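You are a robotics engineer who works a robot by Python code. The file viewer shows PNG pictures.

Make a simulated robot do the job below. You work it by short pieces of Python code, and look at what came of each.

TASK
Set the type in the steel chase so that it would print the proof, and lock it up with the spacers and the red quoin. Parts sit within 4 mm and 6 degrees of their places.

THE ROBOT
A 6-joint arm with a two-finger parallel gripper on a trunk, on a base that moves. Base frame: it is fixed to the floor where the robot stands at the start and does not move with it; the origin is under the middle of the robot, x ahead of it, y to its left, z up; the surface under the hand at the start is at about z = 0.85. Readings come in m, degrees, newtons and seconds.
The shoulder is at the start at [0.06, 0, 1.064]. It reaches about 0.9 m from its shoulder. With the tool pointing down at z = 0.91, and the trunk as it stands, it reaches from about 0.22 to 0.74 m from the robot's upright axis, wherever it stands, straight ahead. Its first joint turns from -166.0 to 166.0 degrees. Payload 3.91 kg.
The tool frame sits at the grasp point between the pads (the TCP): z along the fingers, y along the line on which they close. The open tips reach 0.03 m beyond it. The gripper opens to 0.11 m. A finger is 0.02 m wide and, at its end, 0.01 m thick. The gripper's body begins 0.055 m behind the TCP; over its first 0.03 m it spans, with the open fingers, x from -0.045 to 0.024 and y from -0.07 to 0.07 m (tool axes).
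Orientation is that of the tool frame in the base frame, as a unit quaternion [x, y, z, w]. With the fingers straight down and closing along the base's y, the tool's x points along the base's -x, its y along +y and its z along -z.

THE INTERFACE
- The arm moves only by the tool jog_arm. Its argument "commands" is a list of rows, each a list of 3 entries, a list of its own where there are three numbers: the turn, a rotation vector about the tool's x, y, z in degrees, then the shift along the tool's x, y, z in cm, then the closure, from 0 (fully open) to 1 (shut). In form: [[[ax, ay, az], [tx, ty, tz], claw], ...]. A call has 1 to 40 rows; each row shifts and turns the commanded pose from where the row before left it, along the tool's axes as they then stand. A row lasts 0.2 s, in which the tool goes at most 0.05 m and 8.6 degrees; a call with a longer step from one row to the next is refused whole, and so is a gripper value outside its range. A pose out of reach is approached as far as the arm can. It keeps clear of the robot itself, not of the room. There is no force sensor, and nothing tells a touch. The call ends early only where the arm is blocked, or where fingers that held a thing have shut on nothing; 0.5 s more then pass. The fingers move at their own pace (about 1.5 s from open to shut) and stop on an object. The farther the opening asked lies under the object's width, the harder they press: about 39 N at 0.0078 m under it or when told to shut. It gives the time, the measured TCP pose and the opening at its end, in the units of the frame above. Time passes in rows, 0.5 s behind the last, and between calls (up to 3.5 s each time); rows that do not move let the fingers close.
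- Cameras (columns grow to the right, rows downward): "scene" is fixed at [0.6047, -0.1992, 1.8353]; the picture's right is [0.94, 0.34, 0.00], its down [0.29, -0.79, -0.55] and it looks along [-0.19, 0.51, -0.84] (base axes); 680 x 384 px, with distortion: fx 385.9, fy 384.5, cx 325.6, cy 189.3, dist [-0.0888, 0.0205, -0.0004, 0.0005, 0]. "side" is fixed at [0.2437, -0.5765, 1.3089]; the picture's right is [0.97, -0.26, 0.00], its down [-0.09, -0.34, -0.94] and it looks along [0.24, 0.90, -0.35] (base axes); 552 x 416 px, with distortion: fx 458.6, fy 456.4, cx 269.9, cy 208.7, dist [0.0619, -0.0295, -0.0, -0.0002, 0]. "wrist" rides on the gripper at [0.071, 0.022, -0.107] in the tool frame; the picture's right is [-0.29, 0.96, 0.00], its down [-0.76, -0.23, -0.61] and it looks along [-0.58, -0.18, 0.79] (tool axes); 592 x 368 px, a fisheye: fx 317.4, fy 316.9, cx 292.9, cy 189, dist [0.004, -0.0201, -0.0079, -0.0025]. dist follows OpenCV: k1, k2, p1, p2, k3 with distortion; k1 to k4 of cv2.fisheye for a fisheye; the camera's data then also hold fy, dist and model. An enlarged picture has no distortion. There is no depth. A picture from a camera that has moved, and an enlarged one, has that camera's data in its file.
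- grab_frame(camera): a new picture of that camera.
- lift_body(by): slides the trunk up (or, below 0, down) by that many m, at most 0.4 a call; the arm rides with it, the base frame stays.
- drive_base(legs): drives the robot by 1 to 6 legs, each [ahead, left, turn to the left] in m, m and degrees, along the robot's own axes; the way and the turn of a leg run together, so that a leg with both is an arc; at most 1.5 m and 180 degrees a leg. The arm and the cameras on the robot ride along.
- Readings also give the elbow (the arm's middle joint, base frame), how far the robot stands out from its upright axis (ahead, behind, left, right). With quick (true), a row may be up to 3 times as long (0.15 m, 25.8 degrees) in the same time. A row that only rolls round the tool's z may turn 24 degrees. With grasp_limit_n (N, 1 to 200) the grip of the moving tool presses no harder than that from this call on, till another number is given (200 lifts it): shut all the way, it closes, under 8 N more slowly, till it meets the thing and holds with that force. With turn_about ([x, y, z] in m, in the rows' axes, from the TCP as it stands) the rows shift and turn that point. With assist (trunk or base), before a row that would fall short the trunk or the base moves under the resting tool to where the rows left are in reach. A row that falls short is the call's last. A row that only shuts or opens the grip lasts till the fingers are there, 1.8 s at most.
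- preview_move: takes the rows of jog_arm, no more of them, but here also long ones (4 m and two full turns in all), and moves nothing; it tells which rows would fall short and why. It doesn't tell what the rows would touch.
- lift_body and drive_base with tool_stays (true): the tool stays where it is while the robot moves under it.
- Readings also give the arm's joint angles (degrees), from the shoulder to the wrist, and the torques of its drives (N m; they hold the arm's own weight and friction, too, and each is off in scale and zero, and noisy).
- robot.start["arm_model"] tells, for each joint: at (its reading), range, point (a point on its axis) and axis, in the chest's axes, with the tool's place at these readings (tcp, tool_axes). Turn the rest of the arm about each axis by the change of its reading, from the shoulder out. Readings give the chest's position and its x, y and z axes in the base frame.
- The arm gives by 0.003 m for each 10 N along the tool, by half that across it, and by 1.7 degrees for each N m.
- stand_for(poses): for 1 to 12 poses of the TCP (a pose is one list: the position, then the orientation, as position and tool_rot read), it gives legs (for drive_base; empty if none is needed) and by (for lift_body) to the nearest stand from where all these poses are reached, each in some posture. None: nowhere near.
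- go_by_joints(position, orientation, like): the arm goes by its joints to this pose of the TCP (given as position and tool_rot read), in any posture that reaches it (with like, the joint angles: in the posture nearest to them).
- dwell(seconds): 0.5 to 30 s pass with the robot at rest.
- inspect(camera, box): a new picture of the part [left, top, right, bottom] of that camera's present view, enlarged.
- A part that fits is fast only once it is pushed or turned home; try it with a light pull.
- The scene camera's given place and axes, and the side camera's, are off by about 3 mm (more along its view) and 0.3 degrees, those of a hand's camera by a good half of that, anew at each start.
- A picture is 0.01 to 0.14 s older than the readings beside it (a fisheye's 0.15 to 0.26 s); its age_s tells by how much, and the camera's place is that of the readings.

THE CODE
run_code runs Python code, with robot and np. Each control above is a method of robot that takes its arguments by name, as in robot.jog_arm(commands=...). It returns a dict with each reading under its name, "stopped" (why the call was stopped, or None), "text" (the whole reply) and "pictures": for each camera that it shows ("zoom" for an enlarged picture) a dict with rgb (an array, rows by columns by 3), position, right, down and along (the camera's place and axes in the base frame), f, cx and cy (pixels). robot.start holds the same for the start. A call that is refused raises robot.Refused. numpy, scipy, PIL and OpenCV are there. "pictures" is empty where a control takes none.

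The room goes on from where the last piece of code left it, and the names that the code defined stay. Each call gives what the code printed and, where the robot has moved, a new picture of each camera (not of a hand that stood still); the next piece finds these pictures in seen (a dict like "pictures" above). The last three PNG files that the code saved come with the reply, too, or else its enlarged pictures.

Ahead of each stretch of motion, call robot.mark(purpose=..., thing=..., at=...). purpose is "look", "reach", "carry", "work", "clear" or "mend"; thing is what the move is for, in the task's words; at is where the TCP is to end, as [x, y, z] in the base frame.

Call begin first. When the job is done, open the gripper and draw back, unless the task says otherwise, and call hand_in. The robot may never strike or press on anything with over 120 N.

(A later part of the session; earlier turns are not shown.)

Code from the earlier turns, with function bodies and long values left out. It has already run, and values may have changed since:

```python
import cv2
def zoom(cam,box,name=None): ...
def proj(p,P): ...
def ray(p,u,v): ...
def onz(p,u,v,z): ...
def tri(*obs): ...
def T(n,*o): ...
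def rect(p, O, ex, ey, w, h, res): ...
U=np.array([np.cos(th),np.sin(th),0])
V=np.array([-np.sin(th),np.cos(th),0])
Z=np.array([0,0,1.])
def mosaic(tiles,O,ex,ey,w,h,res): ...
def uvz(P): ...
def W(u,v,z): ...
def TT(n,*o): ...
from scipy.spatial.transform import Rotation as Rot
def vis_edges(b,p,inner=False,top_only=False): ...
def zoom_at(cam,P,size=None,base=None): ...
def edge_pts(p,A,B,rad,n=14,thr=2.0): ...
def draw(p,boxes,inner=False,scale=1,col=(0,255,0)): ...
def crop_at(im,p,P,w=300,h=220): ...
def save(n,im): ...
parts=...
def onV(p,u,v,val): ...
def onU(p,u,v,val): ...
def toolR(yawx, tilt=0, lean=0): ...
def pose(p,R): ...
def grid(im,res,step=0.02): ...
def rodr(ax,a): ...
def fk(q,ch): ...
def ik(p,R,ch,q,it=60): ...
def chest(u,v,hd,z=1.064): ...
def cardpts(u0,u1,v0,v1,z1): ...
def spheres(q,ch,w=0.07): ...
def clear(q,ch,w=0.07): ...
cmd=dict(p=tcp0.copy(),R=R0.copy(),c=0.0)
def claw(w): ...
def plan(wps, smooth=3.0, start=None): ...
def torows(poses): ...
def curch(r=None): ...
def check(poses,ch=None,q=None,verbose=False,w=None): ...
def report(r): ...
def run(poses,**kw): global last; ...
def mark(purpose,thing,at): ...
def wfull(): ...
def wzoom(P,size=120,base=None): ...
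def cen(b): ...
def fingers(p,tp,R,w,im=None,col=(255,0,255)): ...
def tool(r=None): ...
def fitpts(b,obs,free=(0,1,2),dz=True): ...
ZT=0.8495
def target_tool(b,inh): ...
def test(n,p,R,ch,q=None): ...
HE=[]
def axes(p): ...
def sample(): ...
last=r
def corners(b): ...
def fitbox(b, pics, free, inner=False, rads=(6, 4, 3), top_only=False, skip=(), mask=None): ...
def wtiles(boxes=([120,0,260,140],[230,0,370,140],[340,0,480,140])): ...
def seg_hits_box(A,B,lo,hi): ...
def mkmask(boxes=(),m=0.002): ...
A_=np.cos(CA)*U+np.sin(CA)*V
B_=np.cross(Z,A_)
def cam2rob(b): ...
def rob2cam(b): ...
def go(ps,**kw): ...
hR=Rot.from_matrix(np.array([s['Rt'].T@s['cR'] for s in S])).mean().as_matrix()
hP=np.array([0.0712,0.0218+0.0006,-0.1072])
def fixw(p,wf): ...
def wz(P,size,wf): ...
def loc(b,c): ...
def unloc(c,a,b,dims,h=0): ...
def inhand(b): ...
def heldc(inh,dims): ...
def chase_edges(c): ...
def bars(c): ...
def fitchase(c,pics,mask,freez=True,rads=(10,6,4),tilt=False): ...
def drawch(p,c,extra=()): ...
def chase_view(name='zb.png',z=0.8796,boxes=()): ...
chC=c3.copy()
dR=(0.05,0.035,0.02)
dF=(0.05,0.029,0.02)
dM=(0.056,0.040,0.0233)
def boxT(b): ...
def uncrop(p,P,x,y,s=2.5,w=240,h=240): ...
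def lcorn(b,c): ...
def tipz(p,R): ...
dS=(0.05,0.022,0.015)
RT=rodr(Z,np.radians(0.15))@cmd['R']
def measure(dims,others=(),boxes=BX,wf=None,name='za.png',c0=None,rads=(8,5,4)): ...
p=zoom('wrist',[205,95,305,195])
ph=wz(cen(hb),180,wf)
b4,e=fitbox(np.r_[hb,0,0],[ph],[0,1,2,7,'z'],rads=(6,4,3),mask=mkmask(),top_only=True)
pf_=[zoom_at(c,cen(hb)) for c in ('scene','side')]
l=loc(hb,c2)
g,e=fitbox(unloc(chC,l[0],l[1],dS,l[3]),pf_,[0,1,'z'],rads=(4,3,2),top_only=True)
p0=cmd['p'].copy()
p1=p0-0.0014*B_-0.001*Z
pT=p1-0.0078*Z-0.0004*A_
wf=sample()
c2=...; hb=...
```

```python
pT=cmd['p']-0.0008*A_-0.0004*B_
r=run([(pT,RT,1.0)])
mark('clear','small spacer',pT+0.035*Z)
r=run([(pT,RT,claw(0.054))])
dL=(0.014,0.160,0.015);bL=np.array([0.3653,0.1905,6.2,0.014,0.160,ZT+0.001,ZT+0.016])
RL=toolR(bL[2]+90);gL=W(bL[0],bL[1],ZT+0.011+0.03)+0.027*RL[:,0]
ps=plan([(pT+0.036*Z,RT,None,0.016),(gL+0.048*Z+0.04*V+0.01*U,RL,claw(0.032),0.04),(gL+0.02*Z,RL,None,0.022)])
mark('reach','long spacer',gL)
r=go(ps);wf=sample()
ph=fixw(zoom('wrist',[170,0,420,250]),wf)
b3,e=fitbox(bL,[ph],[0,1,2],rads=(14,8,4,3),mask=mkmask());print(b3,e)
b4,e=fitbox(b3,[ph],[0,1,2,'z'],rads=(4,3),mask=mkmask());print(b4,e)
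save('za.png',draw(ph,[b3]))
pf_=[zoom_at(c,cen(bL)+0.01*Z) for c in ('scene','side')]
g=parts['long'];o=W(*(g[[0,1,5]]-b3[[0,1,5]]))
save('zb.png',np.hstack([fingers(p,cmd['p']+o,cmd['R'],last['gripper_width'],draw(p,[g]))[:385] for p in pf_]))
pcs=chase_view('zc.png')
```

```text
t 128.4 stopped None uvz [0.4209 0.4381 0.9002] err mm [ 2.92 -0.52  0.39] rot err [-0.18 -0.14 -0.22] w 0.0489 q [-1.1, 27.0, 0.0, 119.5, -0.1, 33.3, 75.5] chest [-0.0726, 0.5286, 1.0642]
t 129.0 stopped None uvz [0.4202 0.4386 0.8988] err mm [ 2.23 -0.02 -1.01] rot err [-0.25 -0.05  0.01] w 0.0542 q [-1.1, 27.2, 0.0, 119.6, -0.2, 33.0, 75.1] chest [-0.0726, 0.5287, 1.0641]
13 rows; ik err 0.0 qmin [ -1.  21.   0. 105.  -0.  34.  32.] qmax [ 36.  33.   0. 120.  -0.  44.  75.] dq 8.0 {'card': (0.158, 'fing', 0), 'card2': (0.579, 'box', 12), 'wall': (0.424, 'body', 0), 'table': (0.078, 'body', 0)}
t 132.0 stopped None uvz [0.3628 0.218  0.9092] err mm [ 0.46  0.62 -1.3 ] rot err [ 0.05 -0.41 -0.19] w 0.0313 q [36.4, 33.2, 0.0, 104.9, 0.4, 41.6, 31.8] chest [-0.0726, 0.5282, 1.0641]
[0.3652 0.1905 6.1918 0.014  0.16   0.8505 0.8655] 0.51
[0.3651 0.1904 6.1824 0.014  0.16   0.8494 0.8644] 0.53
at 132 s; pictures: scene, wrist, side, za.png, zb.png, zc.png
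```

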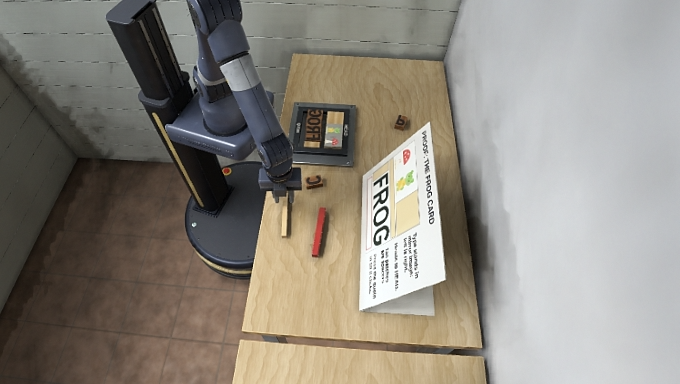

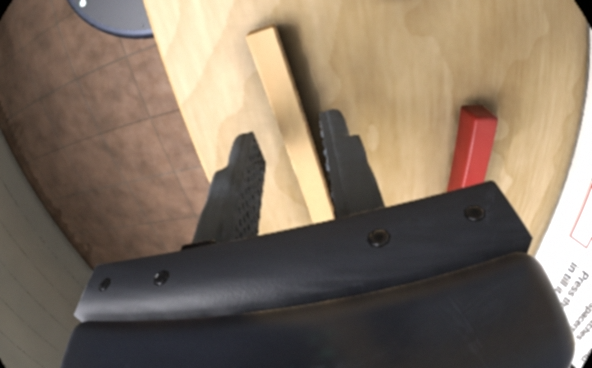

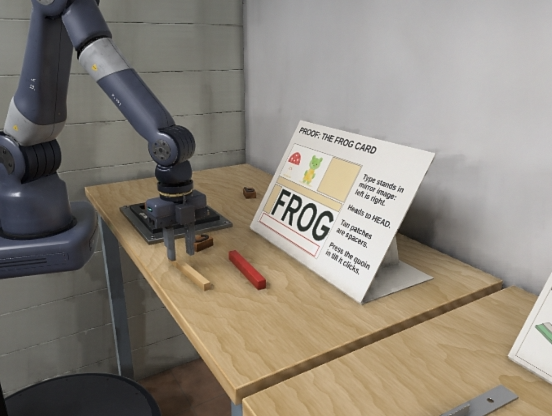

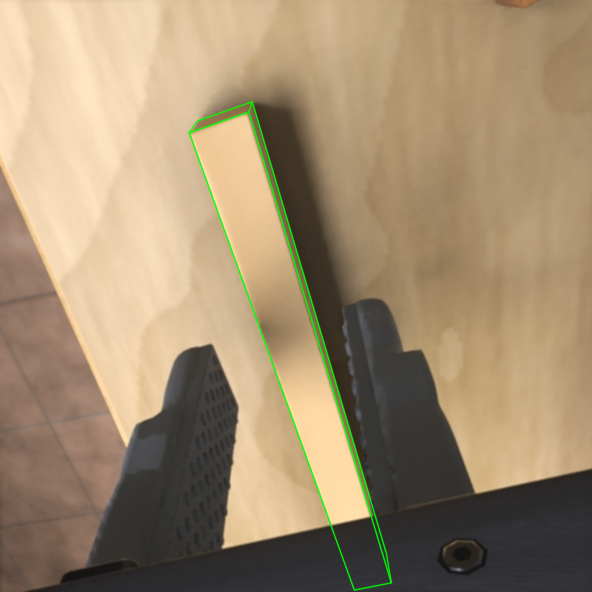

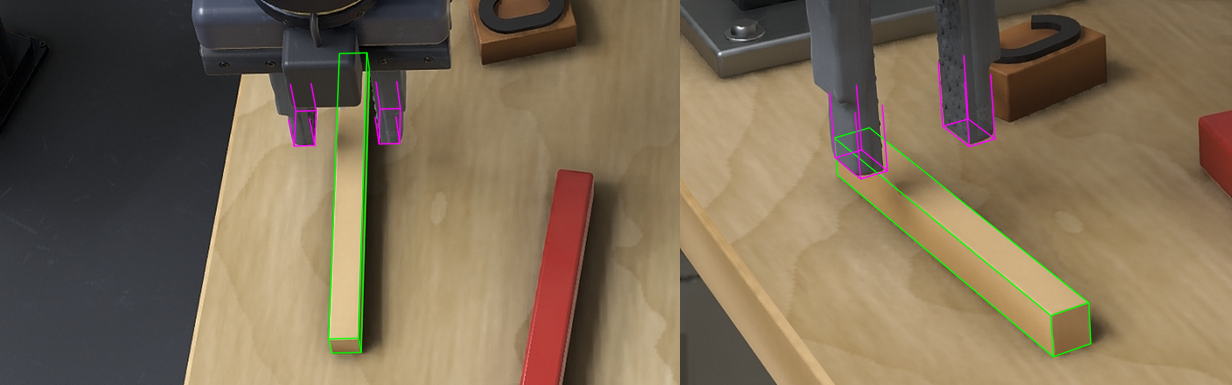

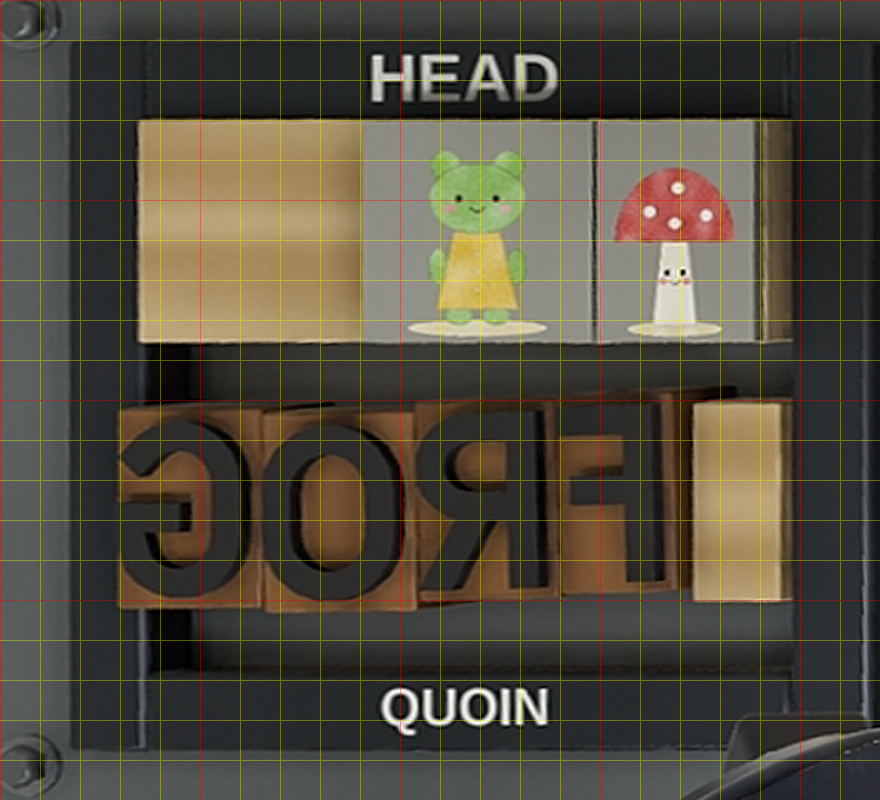

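```python
def Lp(c,a,b,h):
    o,R=boxT(c);return o+R@np.array([a,b,h])/1000
cN=np.array([0.4454,0.5058,0.4,0.140,0.1623,0.8625,0.8745])
RT=toolR(90.3);wP=0.096
pH=Lp(cN,3.0-48,-55,27+30)
mark('mend','type F and R',Lp(cN,-3-48,-55,40))
r=go(plan([(cmd['p']+0.025*Z+0.02*V,RL,None,0.02),(pH+0.012*Z-0.02*V,RT,claw(wP),0.036),(pH,RT,None,0.014)],smooth=2.5));wf=sample();print(last['joint torques'])
def tipview(P,name='zb.png',s=4,w=150,h=150,model=True):
    pf_=[zoom_at(c,P) for c in ('scene','side')]
    o=boxT(chC)[0]-boxT(cN)[0]
    save(name,cv2.resize(np.hstack([crop_at(fingers(p,cmd['p']+o,cmd['R'],last['gripper_width']) if model else p['rgb'],p,P+o,w,h) for p in pf_]),None,fx=s,fy=s,interpolation=cv2.INTER_CUBIC))
tipview(Lp(cN,8,-55,25))
pcs=chase_view('zc.png',z=0.8596+0.025)
save('za.png',zoom('wrist',[310,20,470,180])['rgb'])
```

```text
12 rows; ik err 0.0 qmin [ -3.  20.   0. 105.  -0.  36.  32.] qmax [ 36.  33.   0. 122.  -0.  44.  77.] dq 7.0 {'card': (0.158, 'fing', 7), 'card2': (0.58, 'box', 0), 'wall': (0.441, 'body', 9), 'table': (0.089, 'body', 0)}
t 135.7 stopped None uvz [0.4014 0.4506 0.918 ] err mm [ 0.64  0.13 -1.5 ] rot err [-0.32 -0.53  0.05] w 0.0966 q [-2.6, 21.5, 0.0, 122.7, -0.2, 35.3, 76.9] chest [-0.0728, 0.5288, 1.0641]
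[0.01, -11.96, 1.02, -3.38, -0.03, -0.01, -0.07]
at 136 s; pictures: scene, wrist, side, zb.png, zc.png, za.png
```

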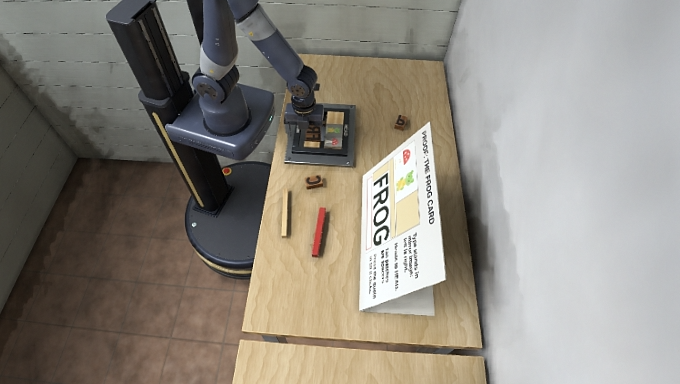

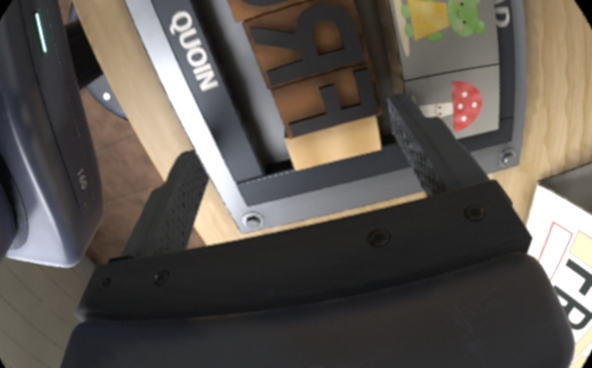

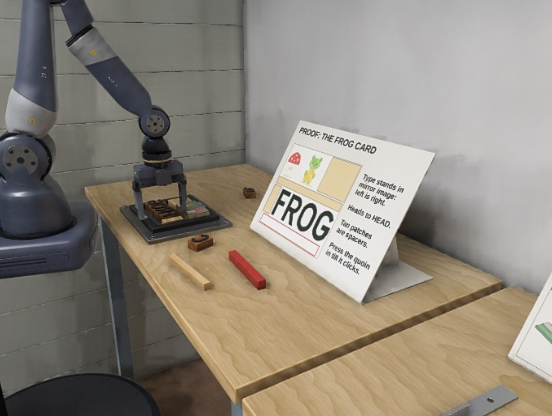

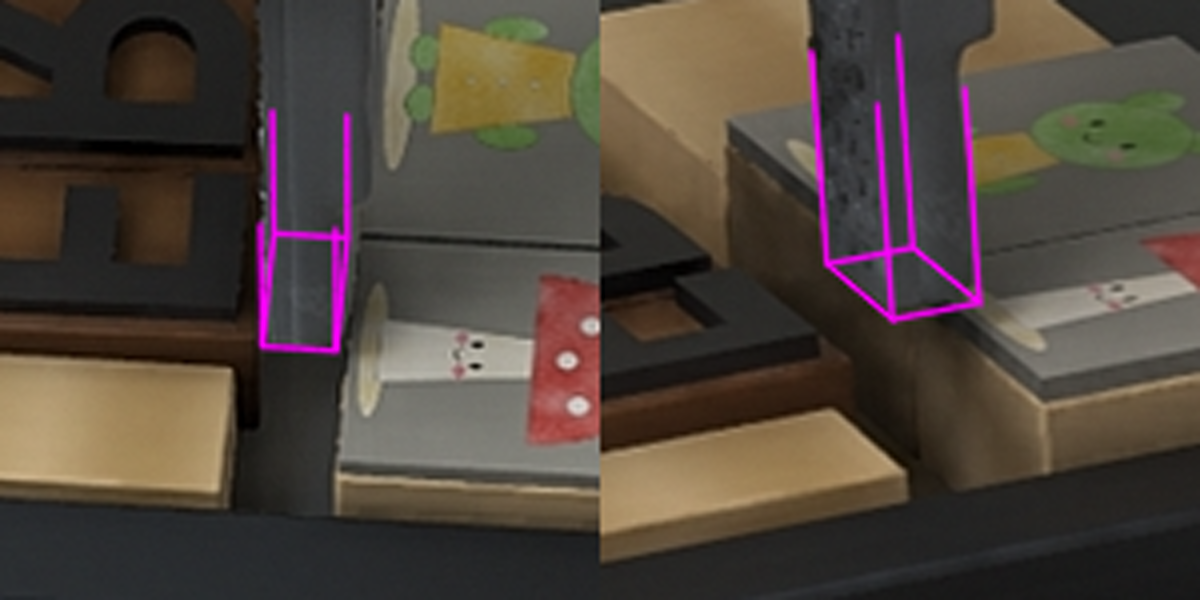

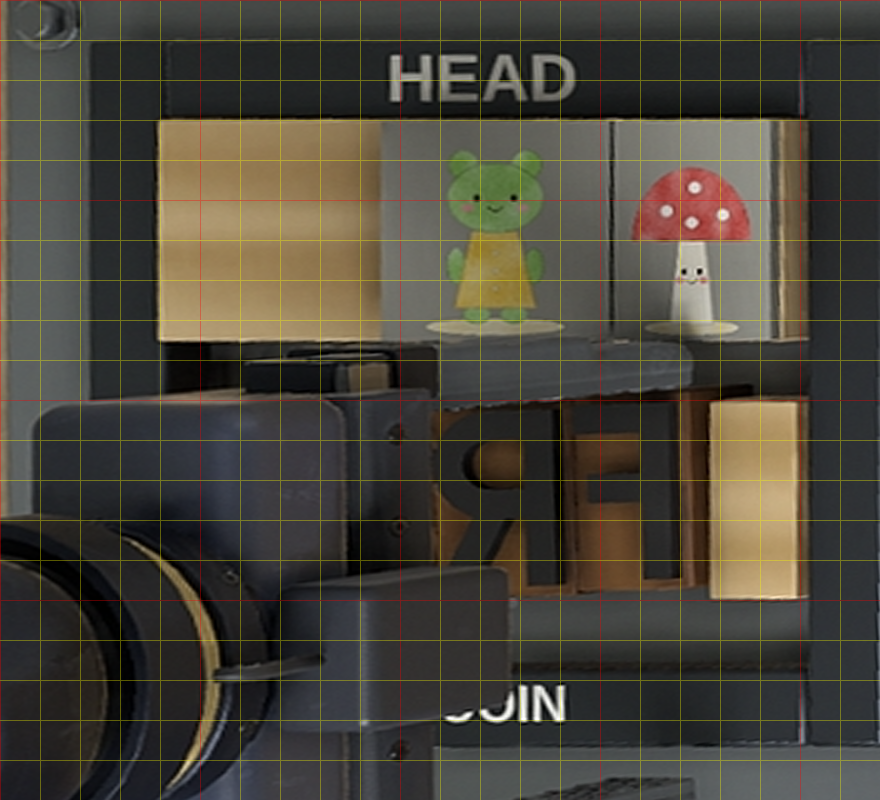

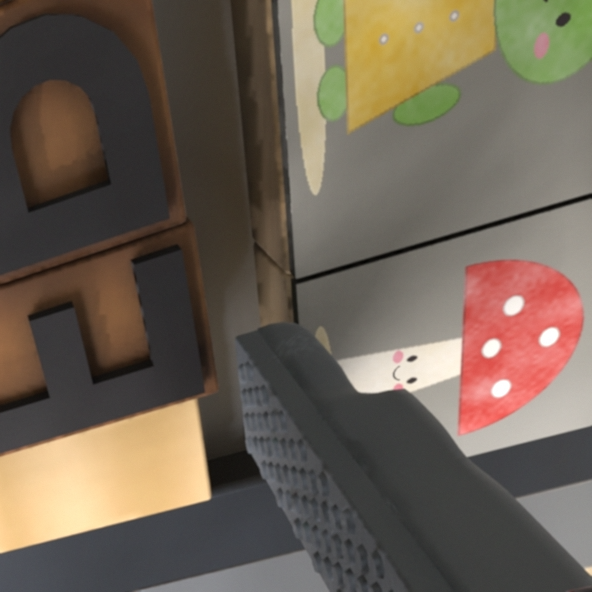

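```python
p0=cmd['p']+0.0002*A_;p1=p0-0.016*Z;p2=p1-0.0058*A_
r=run(plan([(p1,RT,None,0.006),(p2,RT,None,0.003)],smooth=1));wf=sample();print(last['joint torques'])
pcs=chase_view('zc.png')
save('za.png',zoom('wrist',[230,0,450,220])['rgb'])
```

```text
t 137.4 stopped None uvz [0.397  0.4492 0.911 ] err mm [ 1.78 -1.3   7.5 ] rot err [-0.11 -3.26 -0.02] w 0.0965 q [-1.6, 21.7, 0.0, 125.2, 1.4, 29.8, 74.7] chest [-0.074, 0.5296, 1.0638]
[-1.09, -0.88, 0.84, 0.55, -0.06, 0.66, 0.02]
at 138 s; pictures: scene, wrist, side, zc.png, za.png
```

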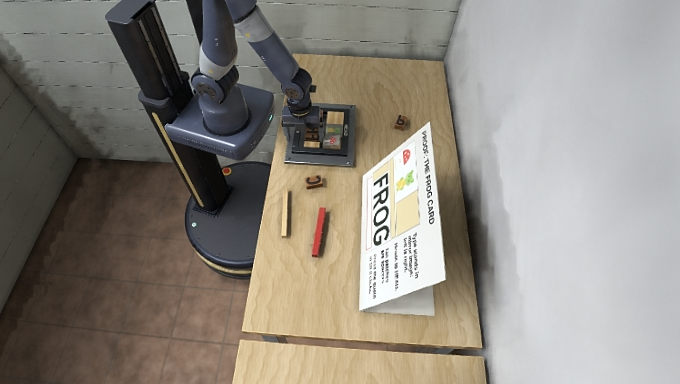

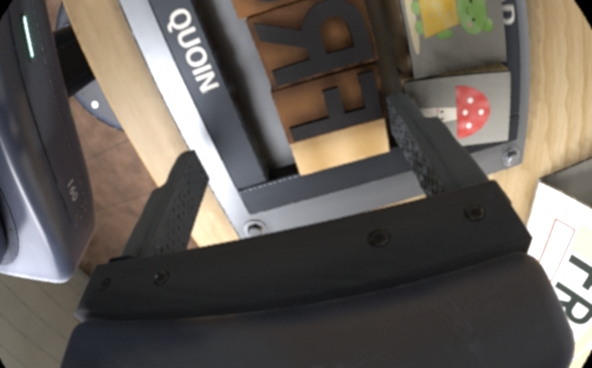

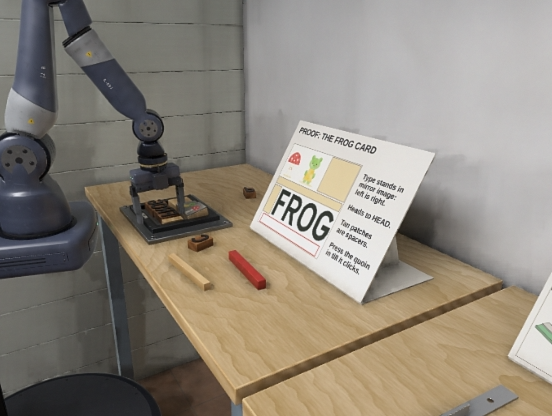

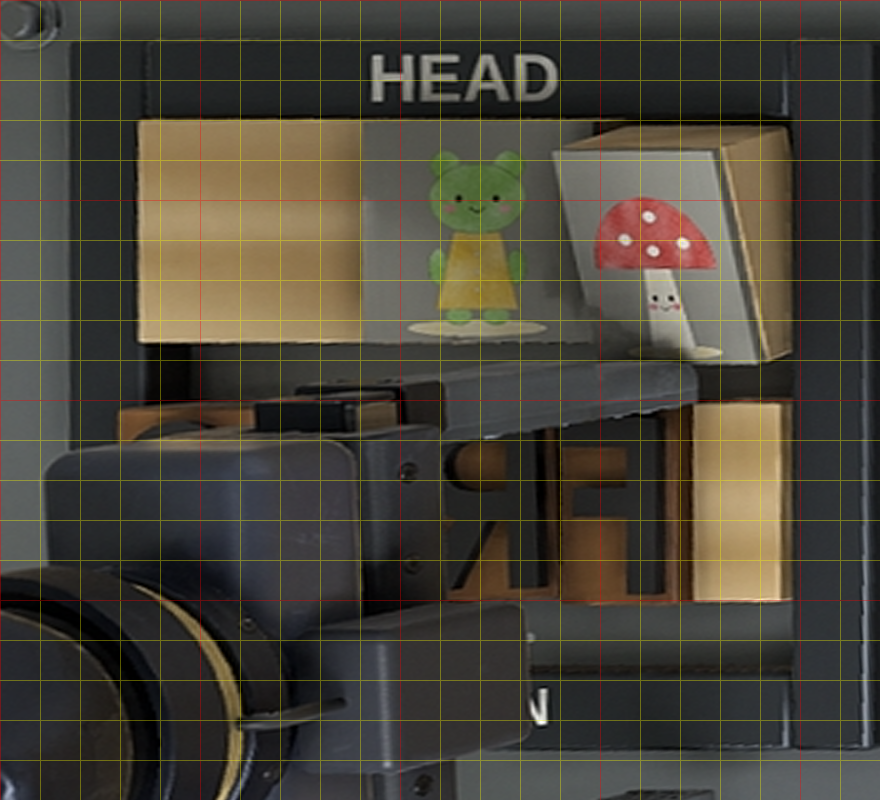

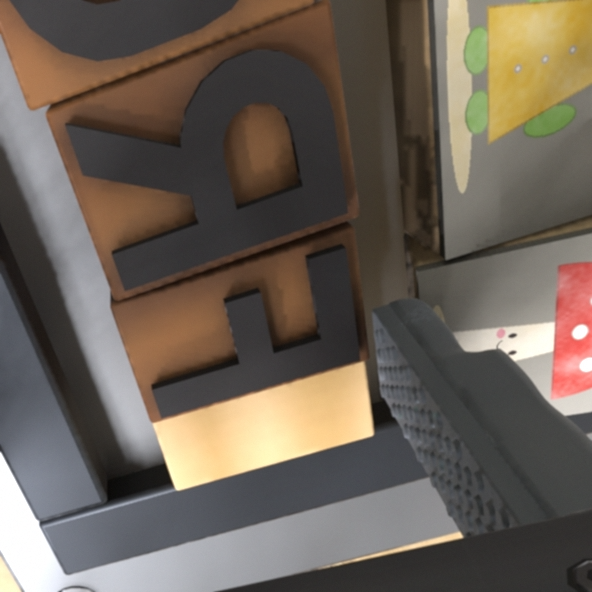

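```python
p0=cmd['p'].copy()
mark('mend','mushroom picture block',p0+0.016*Z+0.003*A_)
r=run(plan([(p0+0.004*A_+0.005*Z,RT,None,0.003),(p0+0.004*A_+0.011*Z,RT,None,0.004),(p0+0.003*A_+0.0155*Z,RT,None,0.004)],smooth=1));wf=sample();print(last['joint torques'])
pcs=chase_view('zc.png',z=0.8596+0.0233)
tipview(Lp(cN,8,-55,25))
save('za.png',zoom('wrist',[310,20,510,220])['rgb'])
```

```text
t 139.5 stopped None uvz [0.3988 0.4492 0.9191] err mm [ 0.65 -1.32  0.1 ] rot err [-0.04 -0.32  0.05] w 0.0967 q [-2.2, 21.4, 0.0, 123.0, 0.1, 35.3, 76.3] chest [-0.0734, 0.5301, 1.0642]
[-0.58, -13.11, 0.89, -2.8, -0.13, 0.04, -0.03]
at 140 s; pictures: scene, wrist, side, zc.png, zb.png, za.png
```

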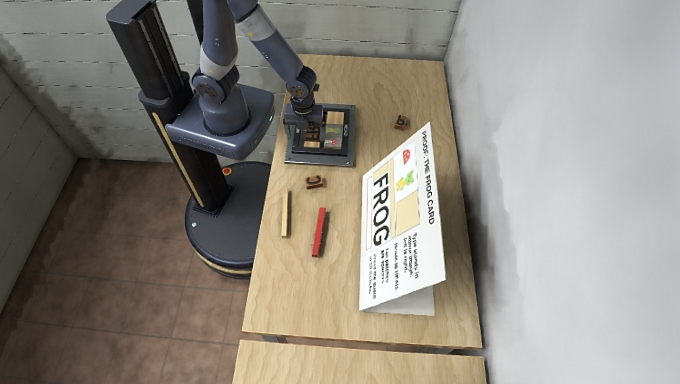

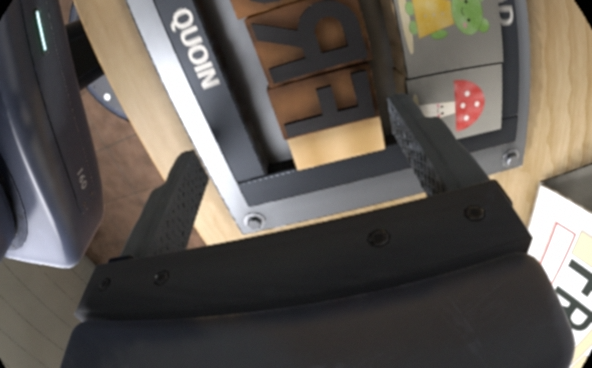

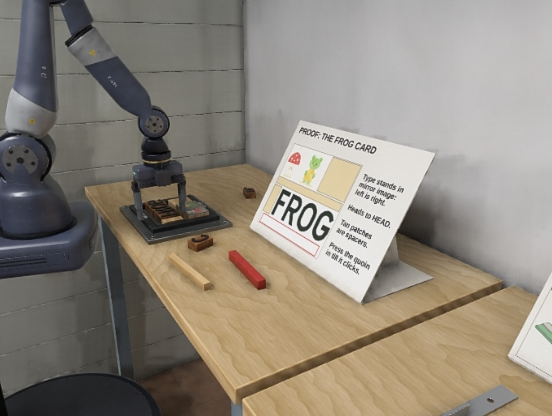

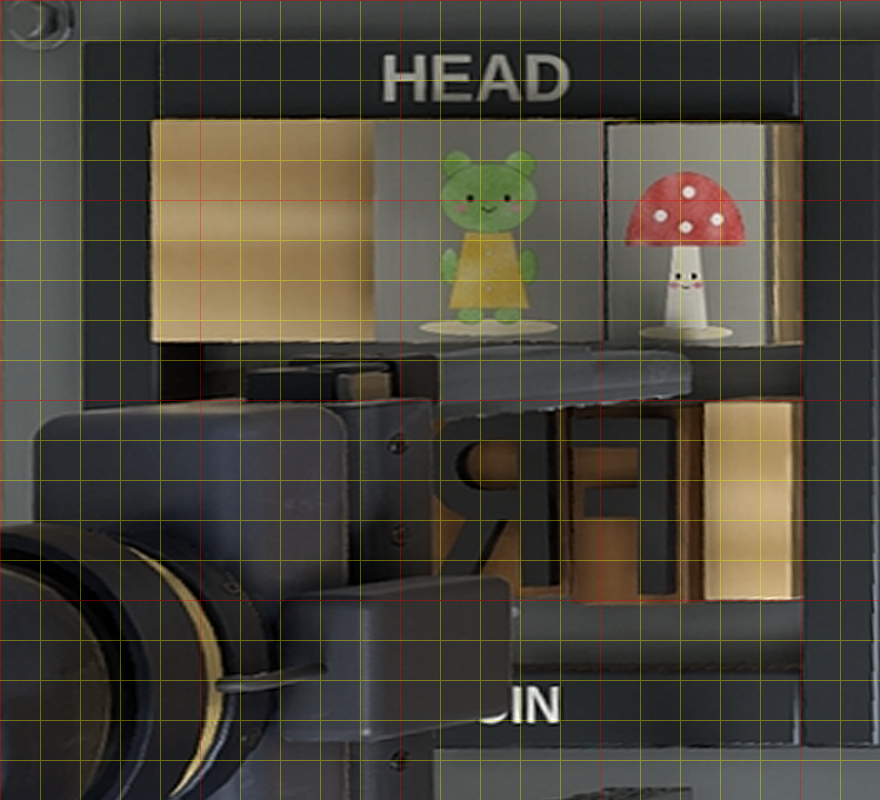

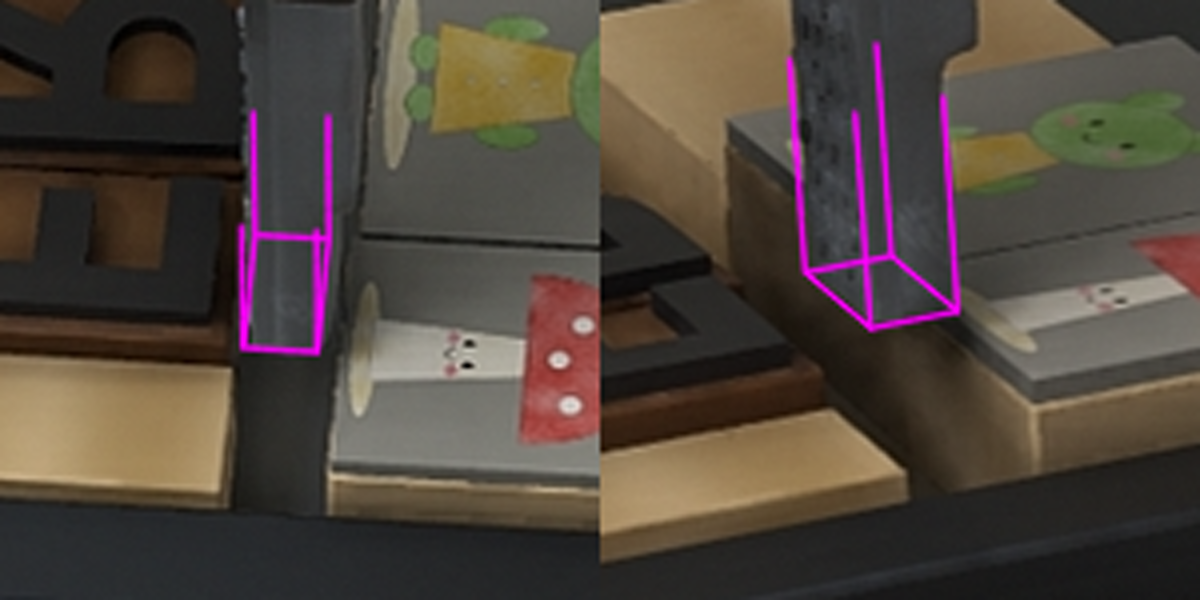

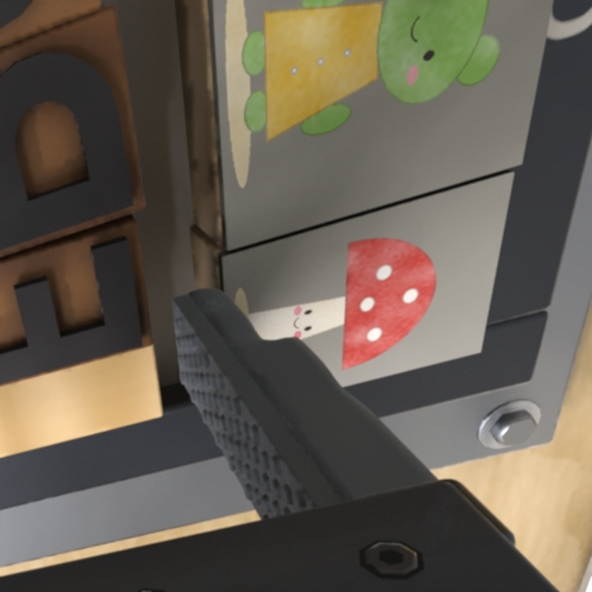

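```python
p0=cmd['p'].copy()
mark('mend','type F and R',p0-0.014*Z-0.004*A_)
r=run(plan([(p0-0.007*Z+0.0003*A_,RT,None,0.005)],smooth=1));print(last['joint torques'])
assert last['joint torques'][1]<-10.5
p1=p0-0.0135*Z+0.0008*A_
r=run(plan([(p1,RT,None,0.005)],smooth=1));print(last['joint torques'])
assert last['joint torques'][1]<-10.5
r=run(plan([(p1-0.0048*A_,RT,None,0.003)],smooth=1));print(last['joint torques']);wf=sample()
pcs=chase_view('zc.png')
tipview(Lp(cN,5,-55,15))
save('za.png',zoom('wrist',[260,0,480,220])['rgb'])
```

```text
t 140.4 stopped None uvz [0.3992 0.4505 0.9116] err mm [ 0.72  0.03 -0.4 ] rot err [-0.04 -0.32  0.05] w 0.0967 q [-2.2, 22.7, 0.0, 123.1, 0.1, 34.0, 76.3] chest [-0.0734, 0.53, 1.0642]
[0.18, -12.61, 0.92, -3.01, -0.01, -0.02, -0.07]
t 141.5 stopped None uvz [0.3992 0.4503 0.9049] err mm [ 0.17 -0.17 -0.6 ] rot err [-0.04 -0.32  0.05] w 0.0967 q [-2.2, 24.0, 0.0, 123.2, 0.1, 32.5, 76.3] chest [-0.0734, 0.53, 1.0642]
[-0.92, -12.58, 1.1, -3.43, -0.1, -0.01, -0.04]
t 142.2 stopped None uvz [0.3943 0.4512 0.9049] err mm [ 0.14  0.78 -0.6 ] rot err [-0.04 -0.32  0.05] w 0.0967 q [-2.0, 23.6, 0.0, 124.1, 0.2, 32.0, 76.1] chest [-0.0735, 0.53, 1.0642]
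[-0.02, -13.47, 0.71, -2.69, -0.01, -0.03, -0.09]
at 142 s; pictures: scene, wrist, side, zc.png, zb.png, za.png
```

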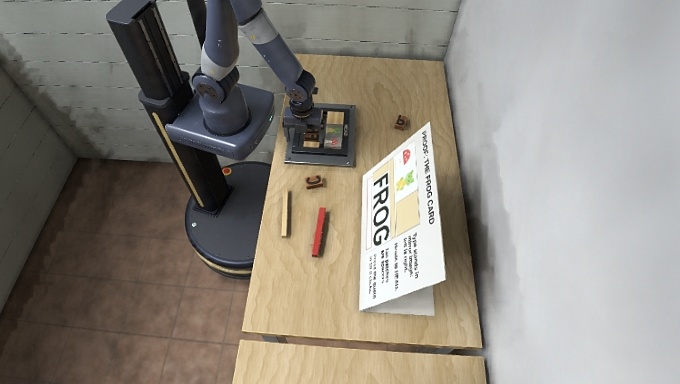

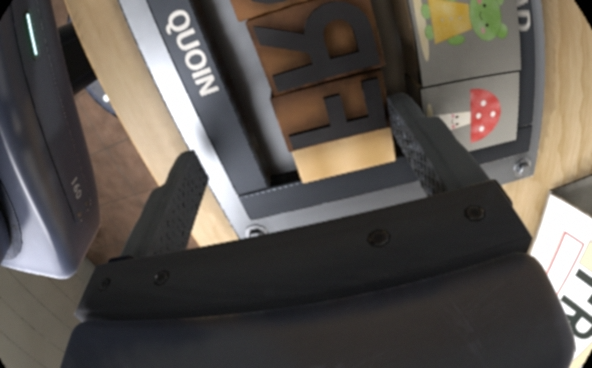

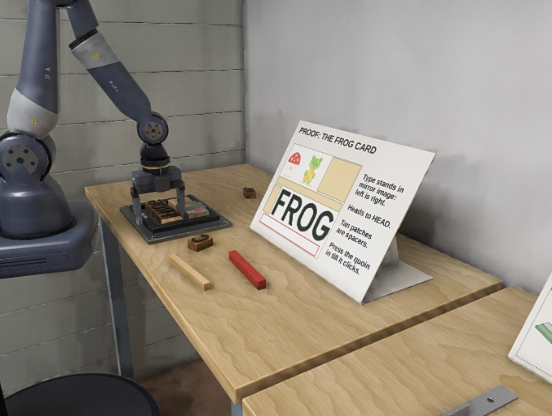

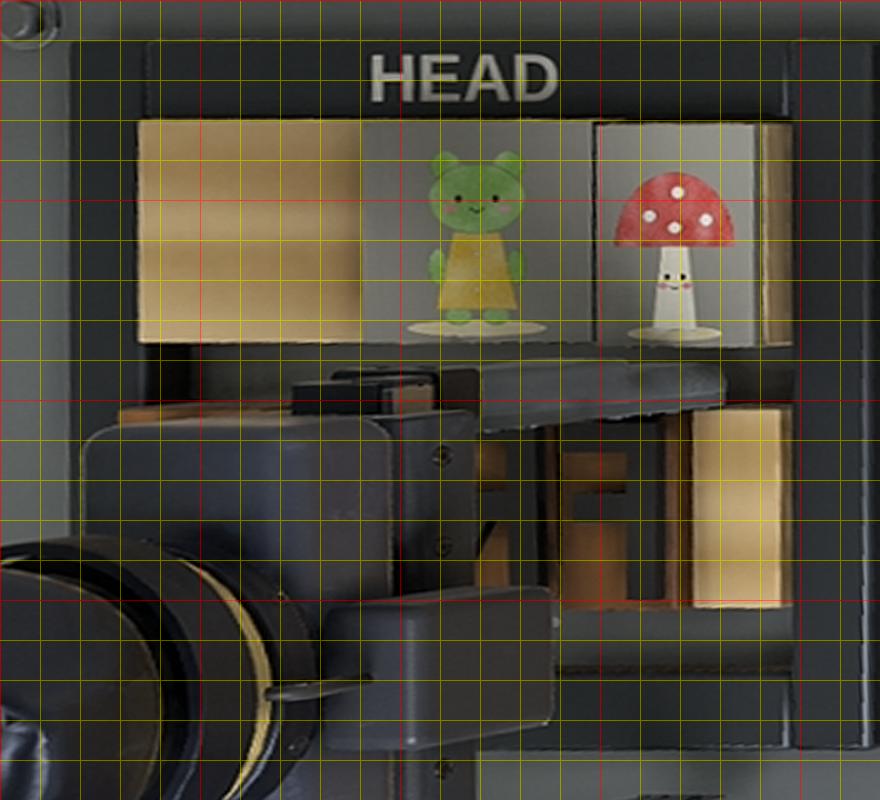

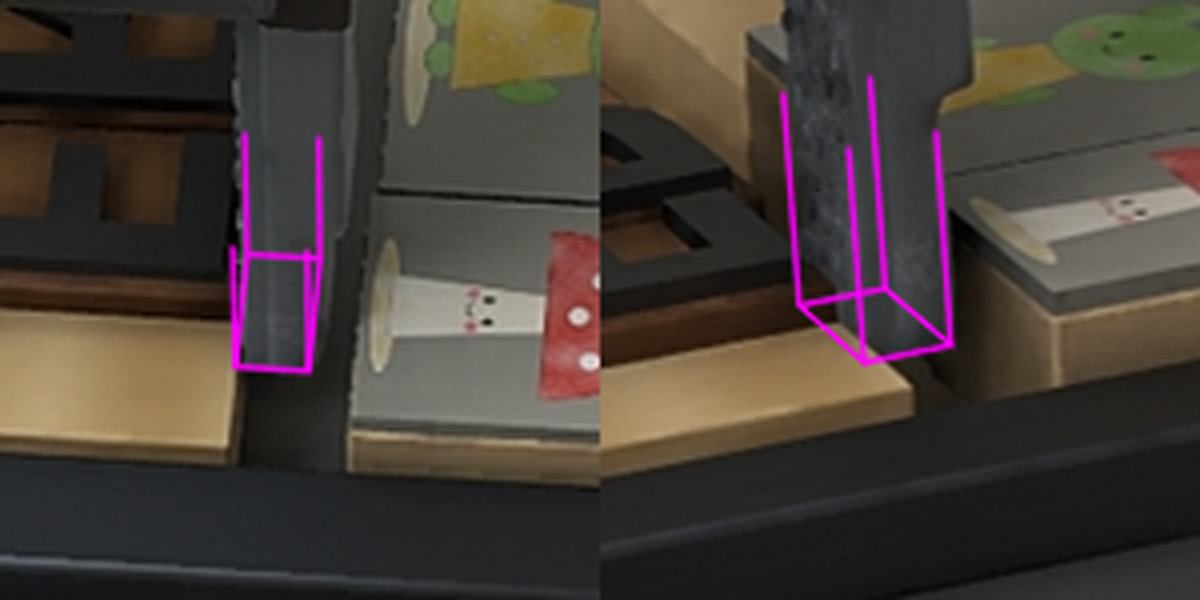

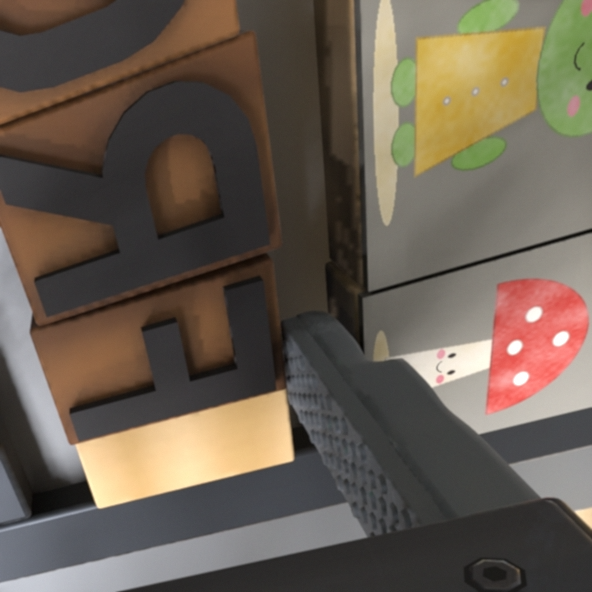

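```python
p0=cmd['p'].copy();pa=p0.copy()
mark('mend','mushroom picture block',p0+0.0078*A_)
p1=p0+0.0078*A_-0.002*B_
ps=plan([(p1,RT,None,0.004)],smooth=1)+[(p1,RT,cmd['c']),(p0+0.0052*A_+0.002*B_,RT,cmd['c'])]
r=run(ps);print(last['joint torques']);wf=sample()
pcs=chase_view('zc.png')
tipview(Lp(cN,5,-55,15))
save('za.png',zoom('wrist',[260,0,480,220])['rgb'])
```

```text
t 143.9 stopped None uvz [0.4004 0.4518 0.9044] err mm [ 1.04 -0.65 -1.1 ] rot err [-0.04 -0.32  0.05] w 0.0967 q [-2.7, 24.1, 0.0, 123.3, 0.1, 32.2, 76.8] chest [-0.0734, 0.53, 1.0642]
[-0.86, -12.63, 0.94, -2.85, 0.02, -0.06, -0.05]
at 144 s; pictures: scene, wrist, side, zc.png, zb.png, za.png
```

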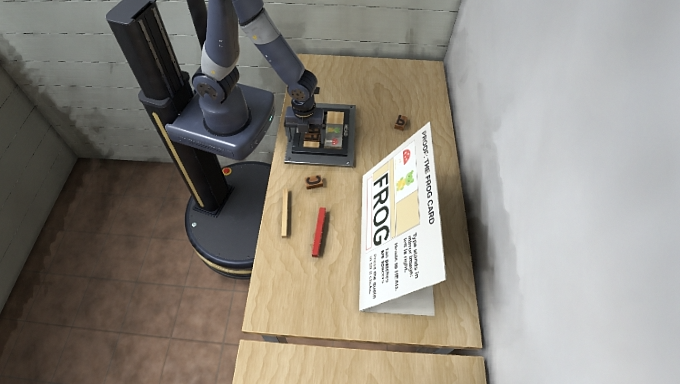

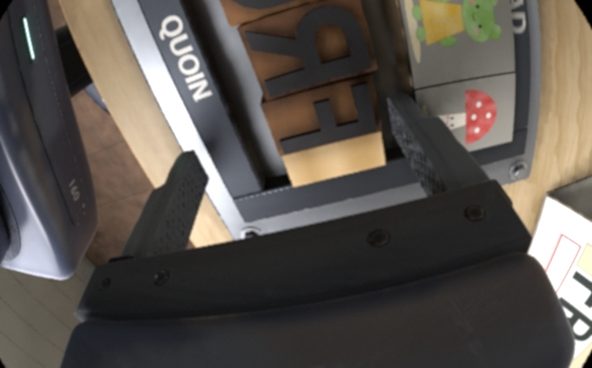

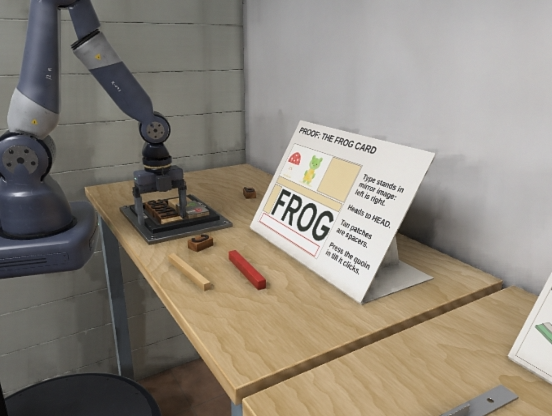

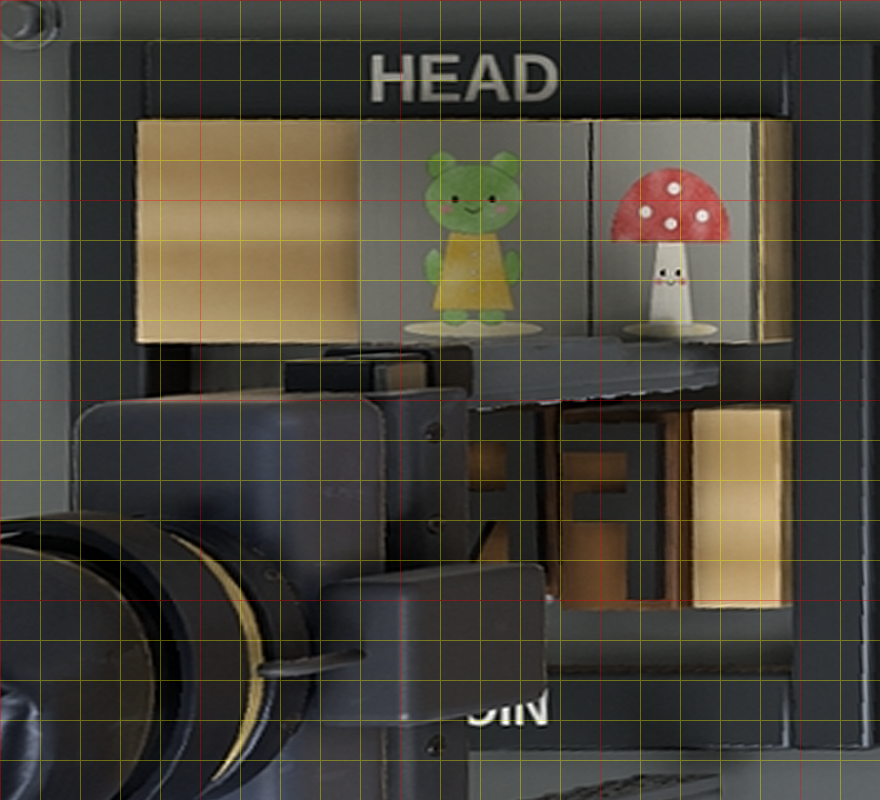

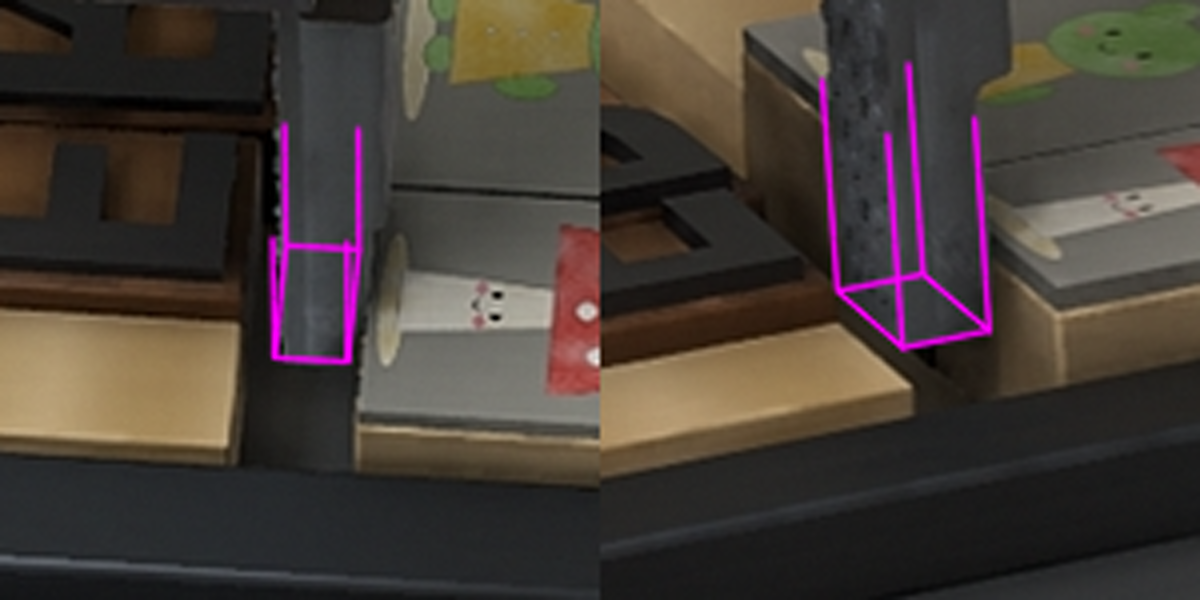

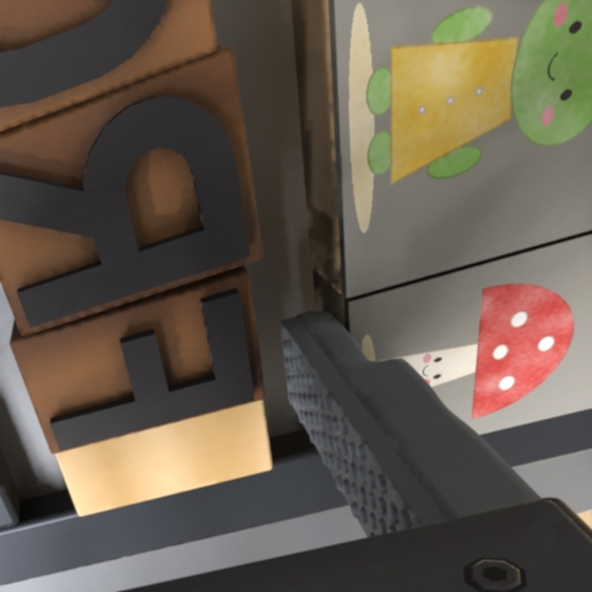

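```python
p0=cmd['p'].copy()
p1=p0-0.0013*A_;p2=p1+0.037*B_;p3=p2-0.0042*A_
mark('mend','type R',p3)
r=run(plan([(p1,RT,None,0.002),(p2,RT,None,0.009),(p3,RT,None,0.003)],smooth=1));print(last['joint torques'])
p4=p3+0.004*A_
gL=W(0.3651,0.1904,0.8498+0.010+0.03)+0.027*RL[:,0]
ps=plan([(p4,RT,None,0.004),(p4+0.024*Z,RT,None,0.012),(gL+0.048*Z+0.05*V+0.01*U,RL,claw(0.032),0.034),(gL+0.012*Z,RL,None,0.02)],smooth=2)
mark('reach','long spacer',gL)
r=go(ps);wf=sample()
ph=fixw(zoom('wrist',[170,0,420,250]),wf)
b3,e=fitbox(bL,[ph],[0,1,2],rads=(14,8,4,3),mask=mkmask());print(b3,e)
b4,e=fitbox(b3,[ph],[0,1,2,'z'],rads=(4,3),mask=mkmask());print(b4,e)
pf_=[zoom_at(c,cen(bL)+0.01*Z) for c in ('scene','side')]
g=parts['long'];o=W(*(g[[0,1,5]]-b3[[0,1,5]]))
save('zb.png',np.hstack([fingers(p,cmd['p']+o,cmd['R'],last['gripper_width'],draw(p,[g]))[:385] for p in pf_]))
pcs=chase_view('zc.png')
```

```text
t 145.7 stopped None uvz [0.3933 0.4893 0.9053] err mm [-0.38 -0.14 -0.2 ] rot err [-0.04 -0.32  0.05] w 0.0967 q [-10.2, 22.9, 0.0, 125.2, 0.0, 31.6, 84.4] chest [-0.0736, 0.5301, 1.0642]
[0.1, -12.7, 0.88, -2.57, 0.06, 0.04, -0.06]
15 rows; ik err 0.0 qmin [-10.  19.   0. 105.  -0.  32.  32.] qmax [ 36.  35.   0. 125.   0.  44.  84.] dq 8.0 {'card': (0.171, 'fing', 6), 'card2': (0.577, 'box', 14), 'wall': (0.444, 'body', 2), 'table': (0.079, 'body', 14)}
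t 149.7 stopped None uvz [0.3631 0.2173 0.8999] err mm [ 0.89  0.03 -1.9 ] rot err [ 0.14 -0.34 -0.1 ] w 0.0336 q [36.3, 34.6, 0.0, 104.9, 0.4, 40.4, 31.8] chest [-0.0726, 0.5285, 1.0653]
[0.364  0.191  6.1183 0.014  0.16   0.8505 0.8655] 0.5
[0.3641 0.1911 6.1026 0.014  0.16   0.8512 0.8662] 0.35
at 150 s; pictures: scene, wrist, side, zb.png, zc.png
```

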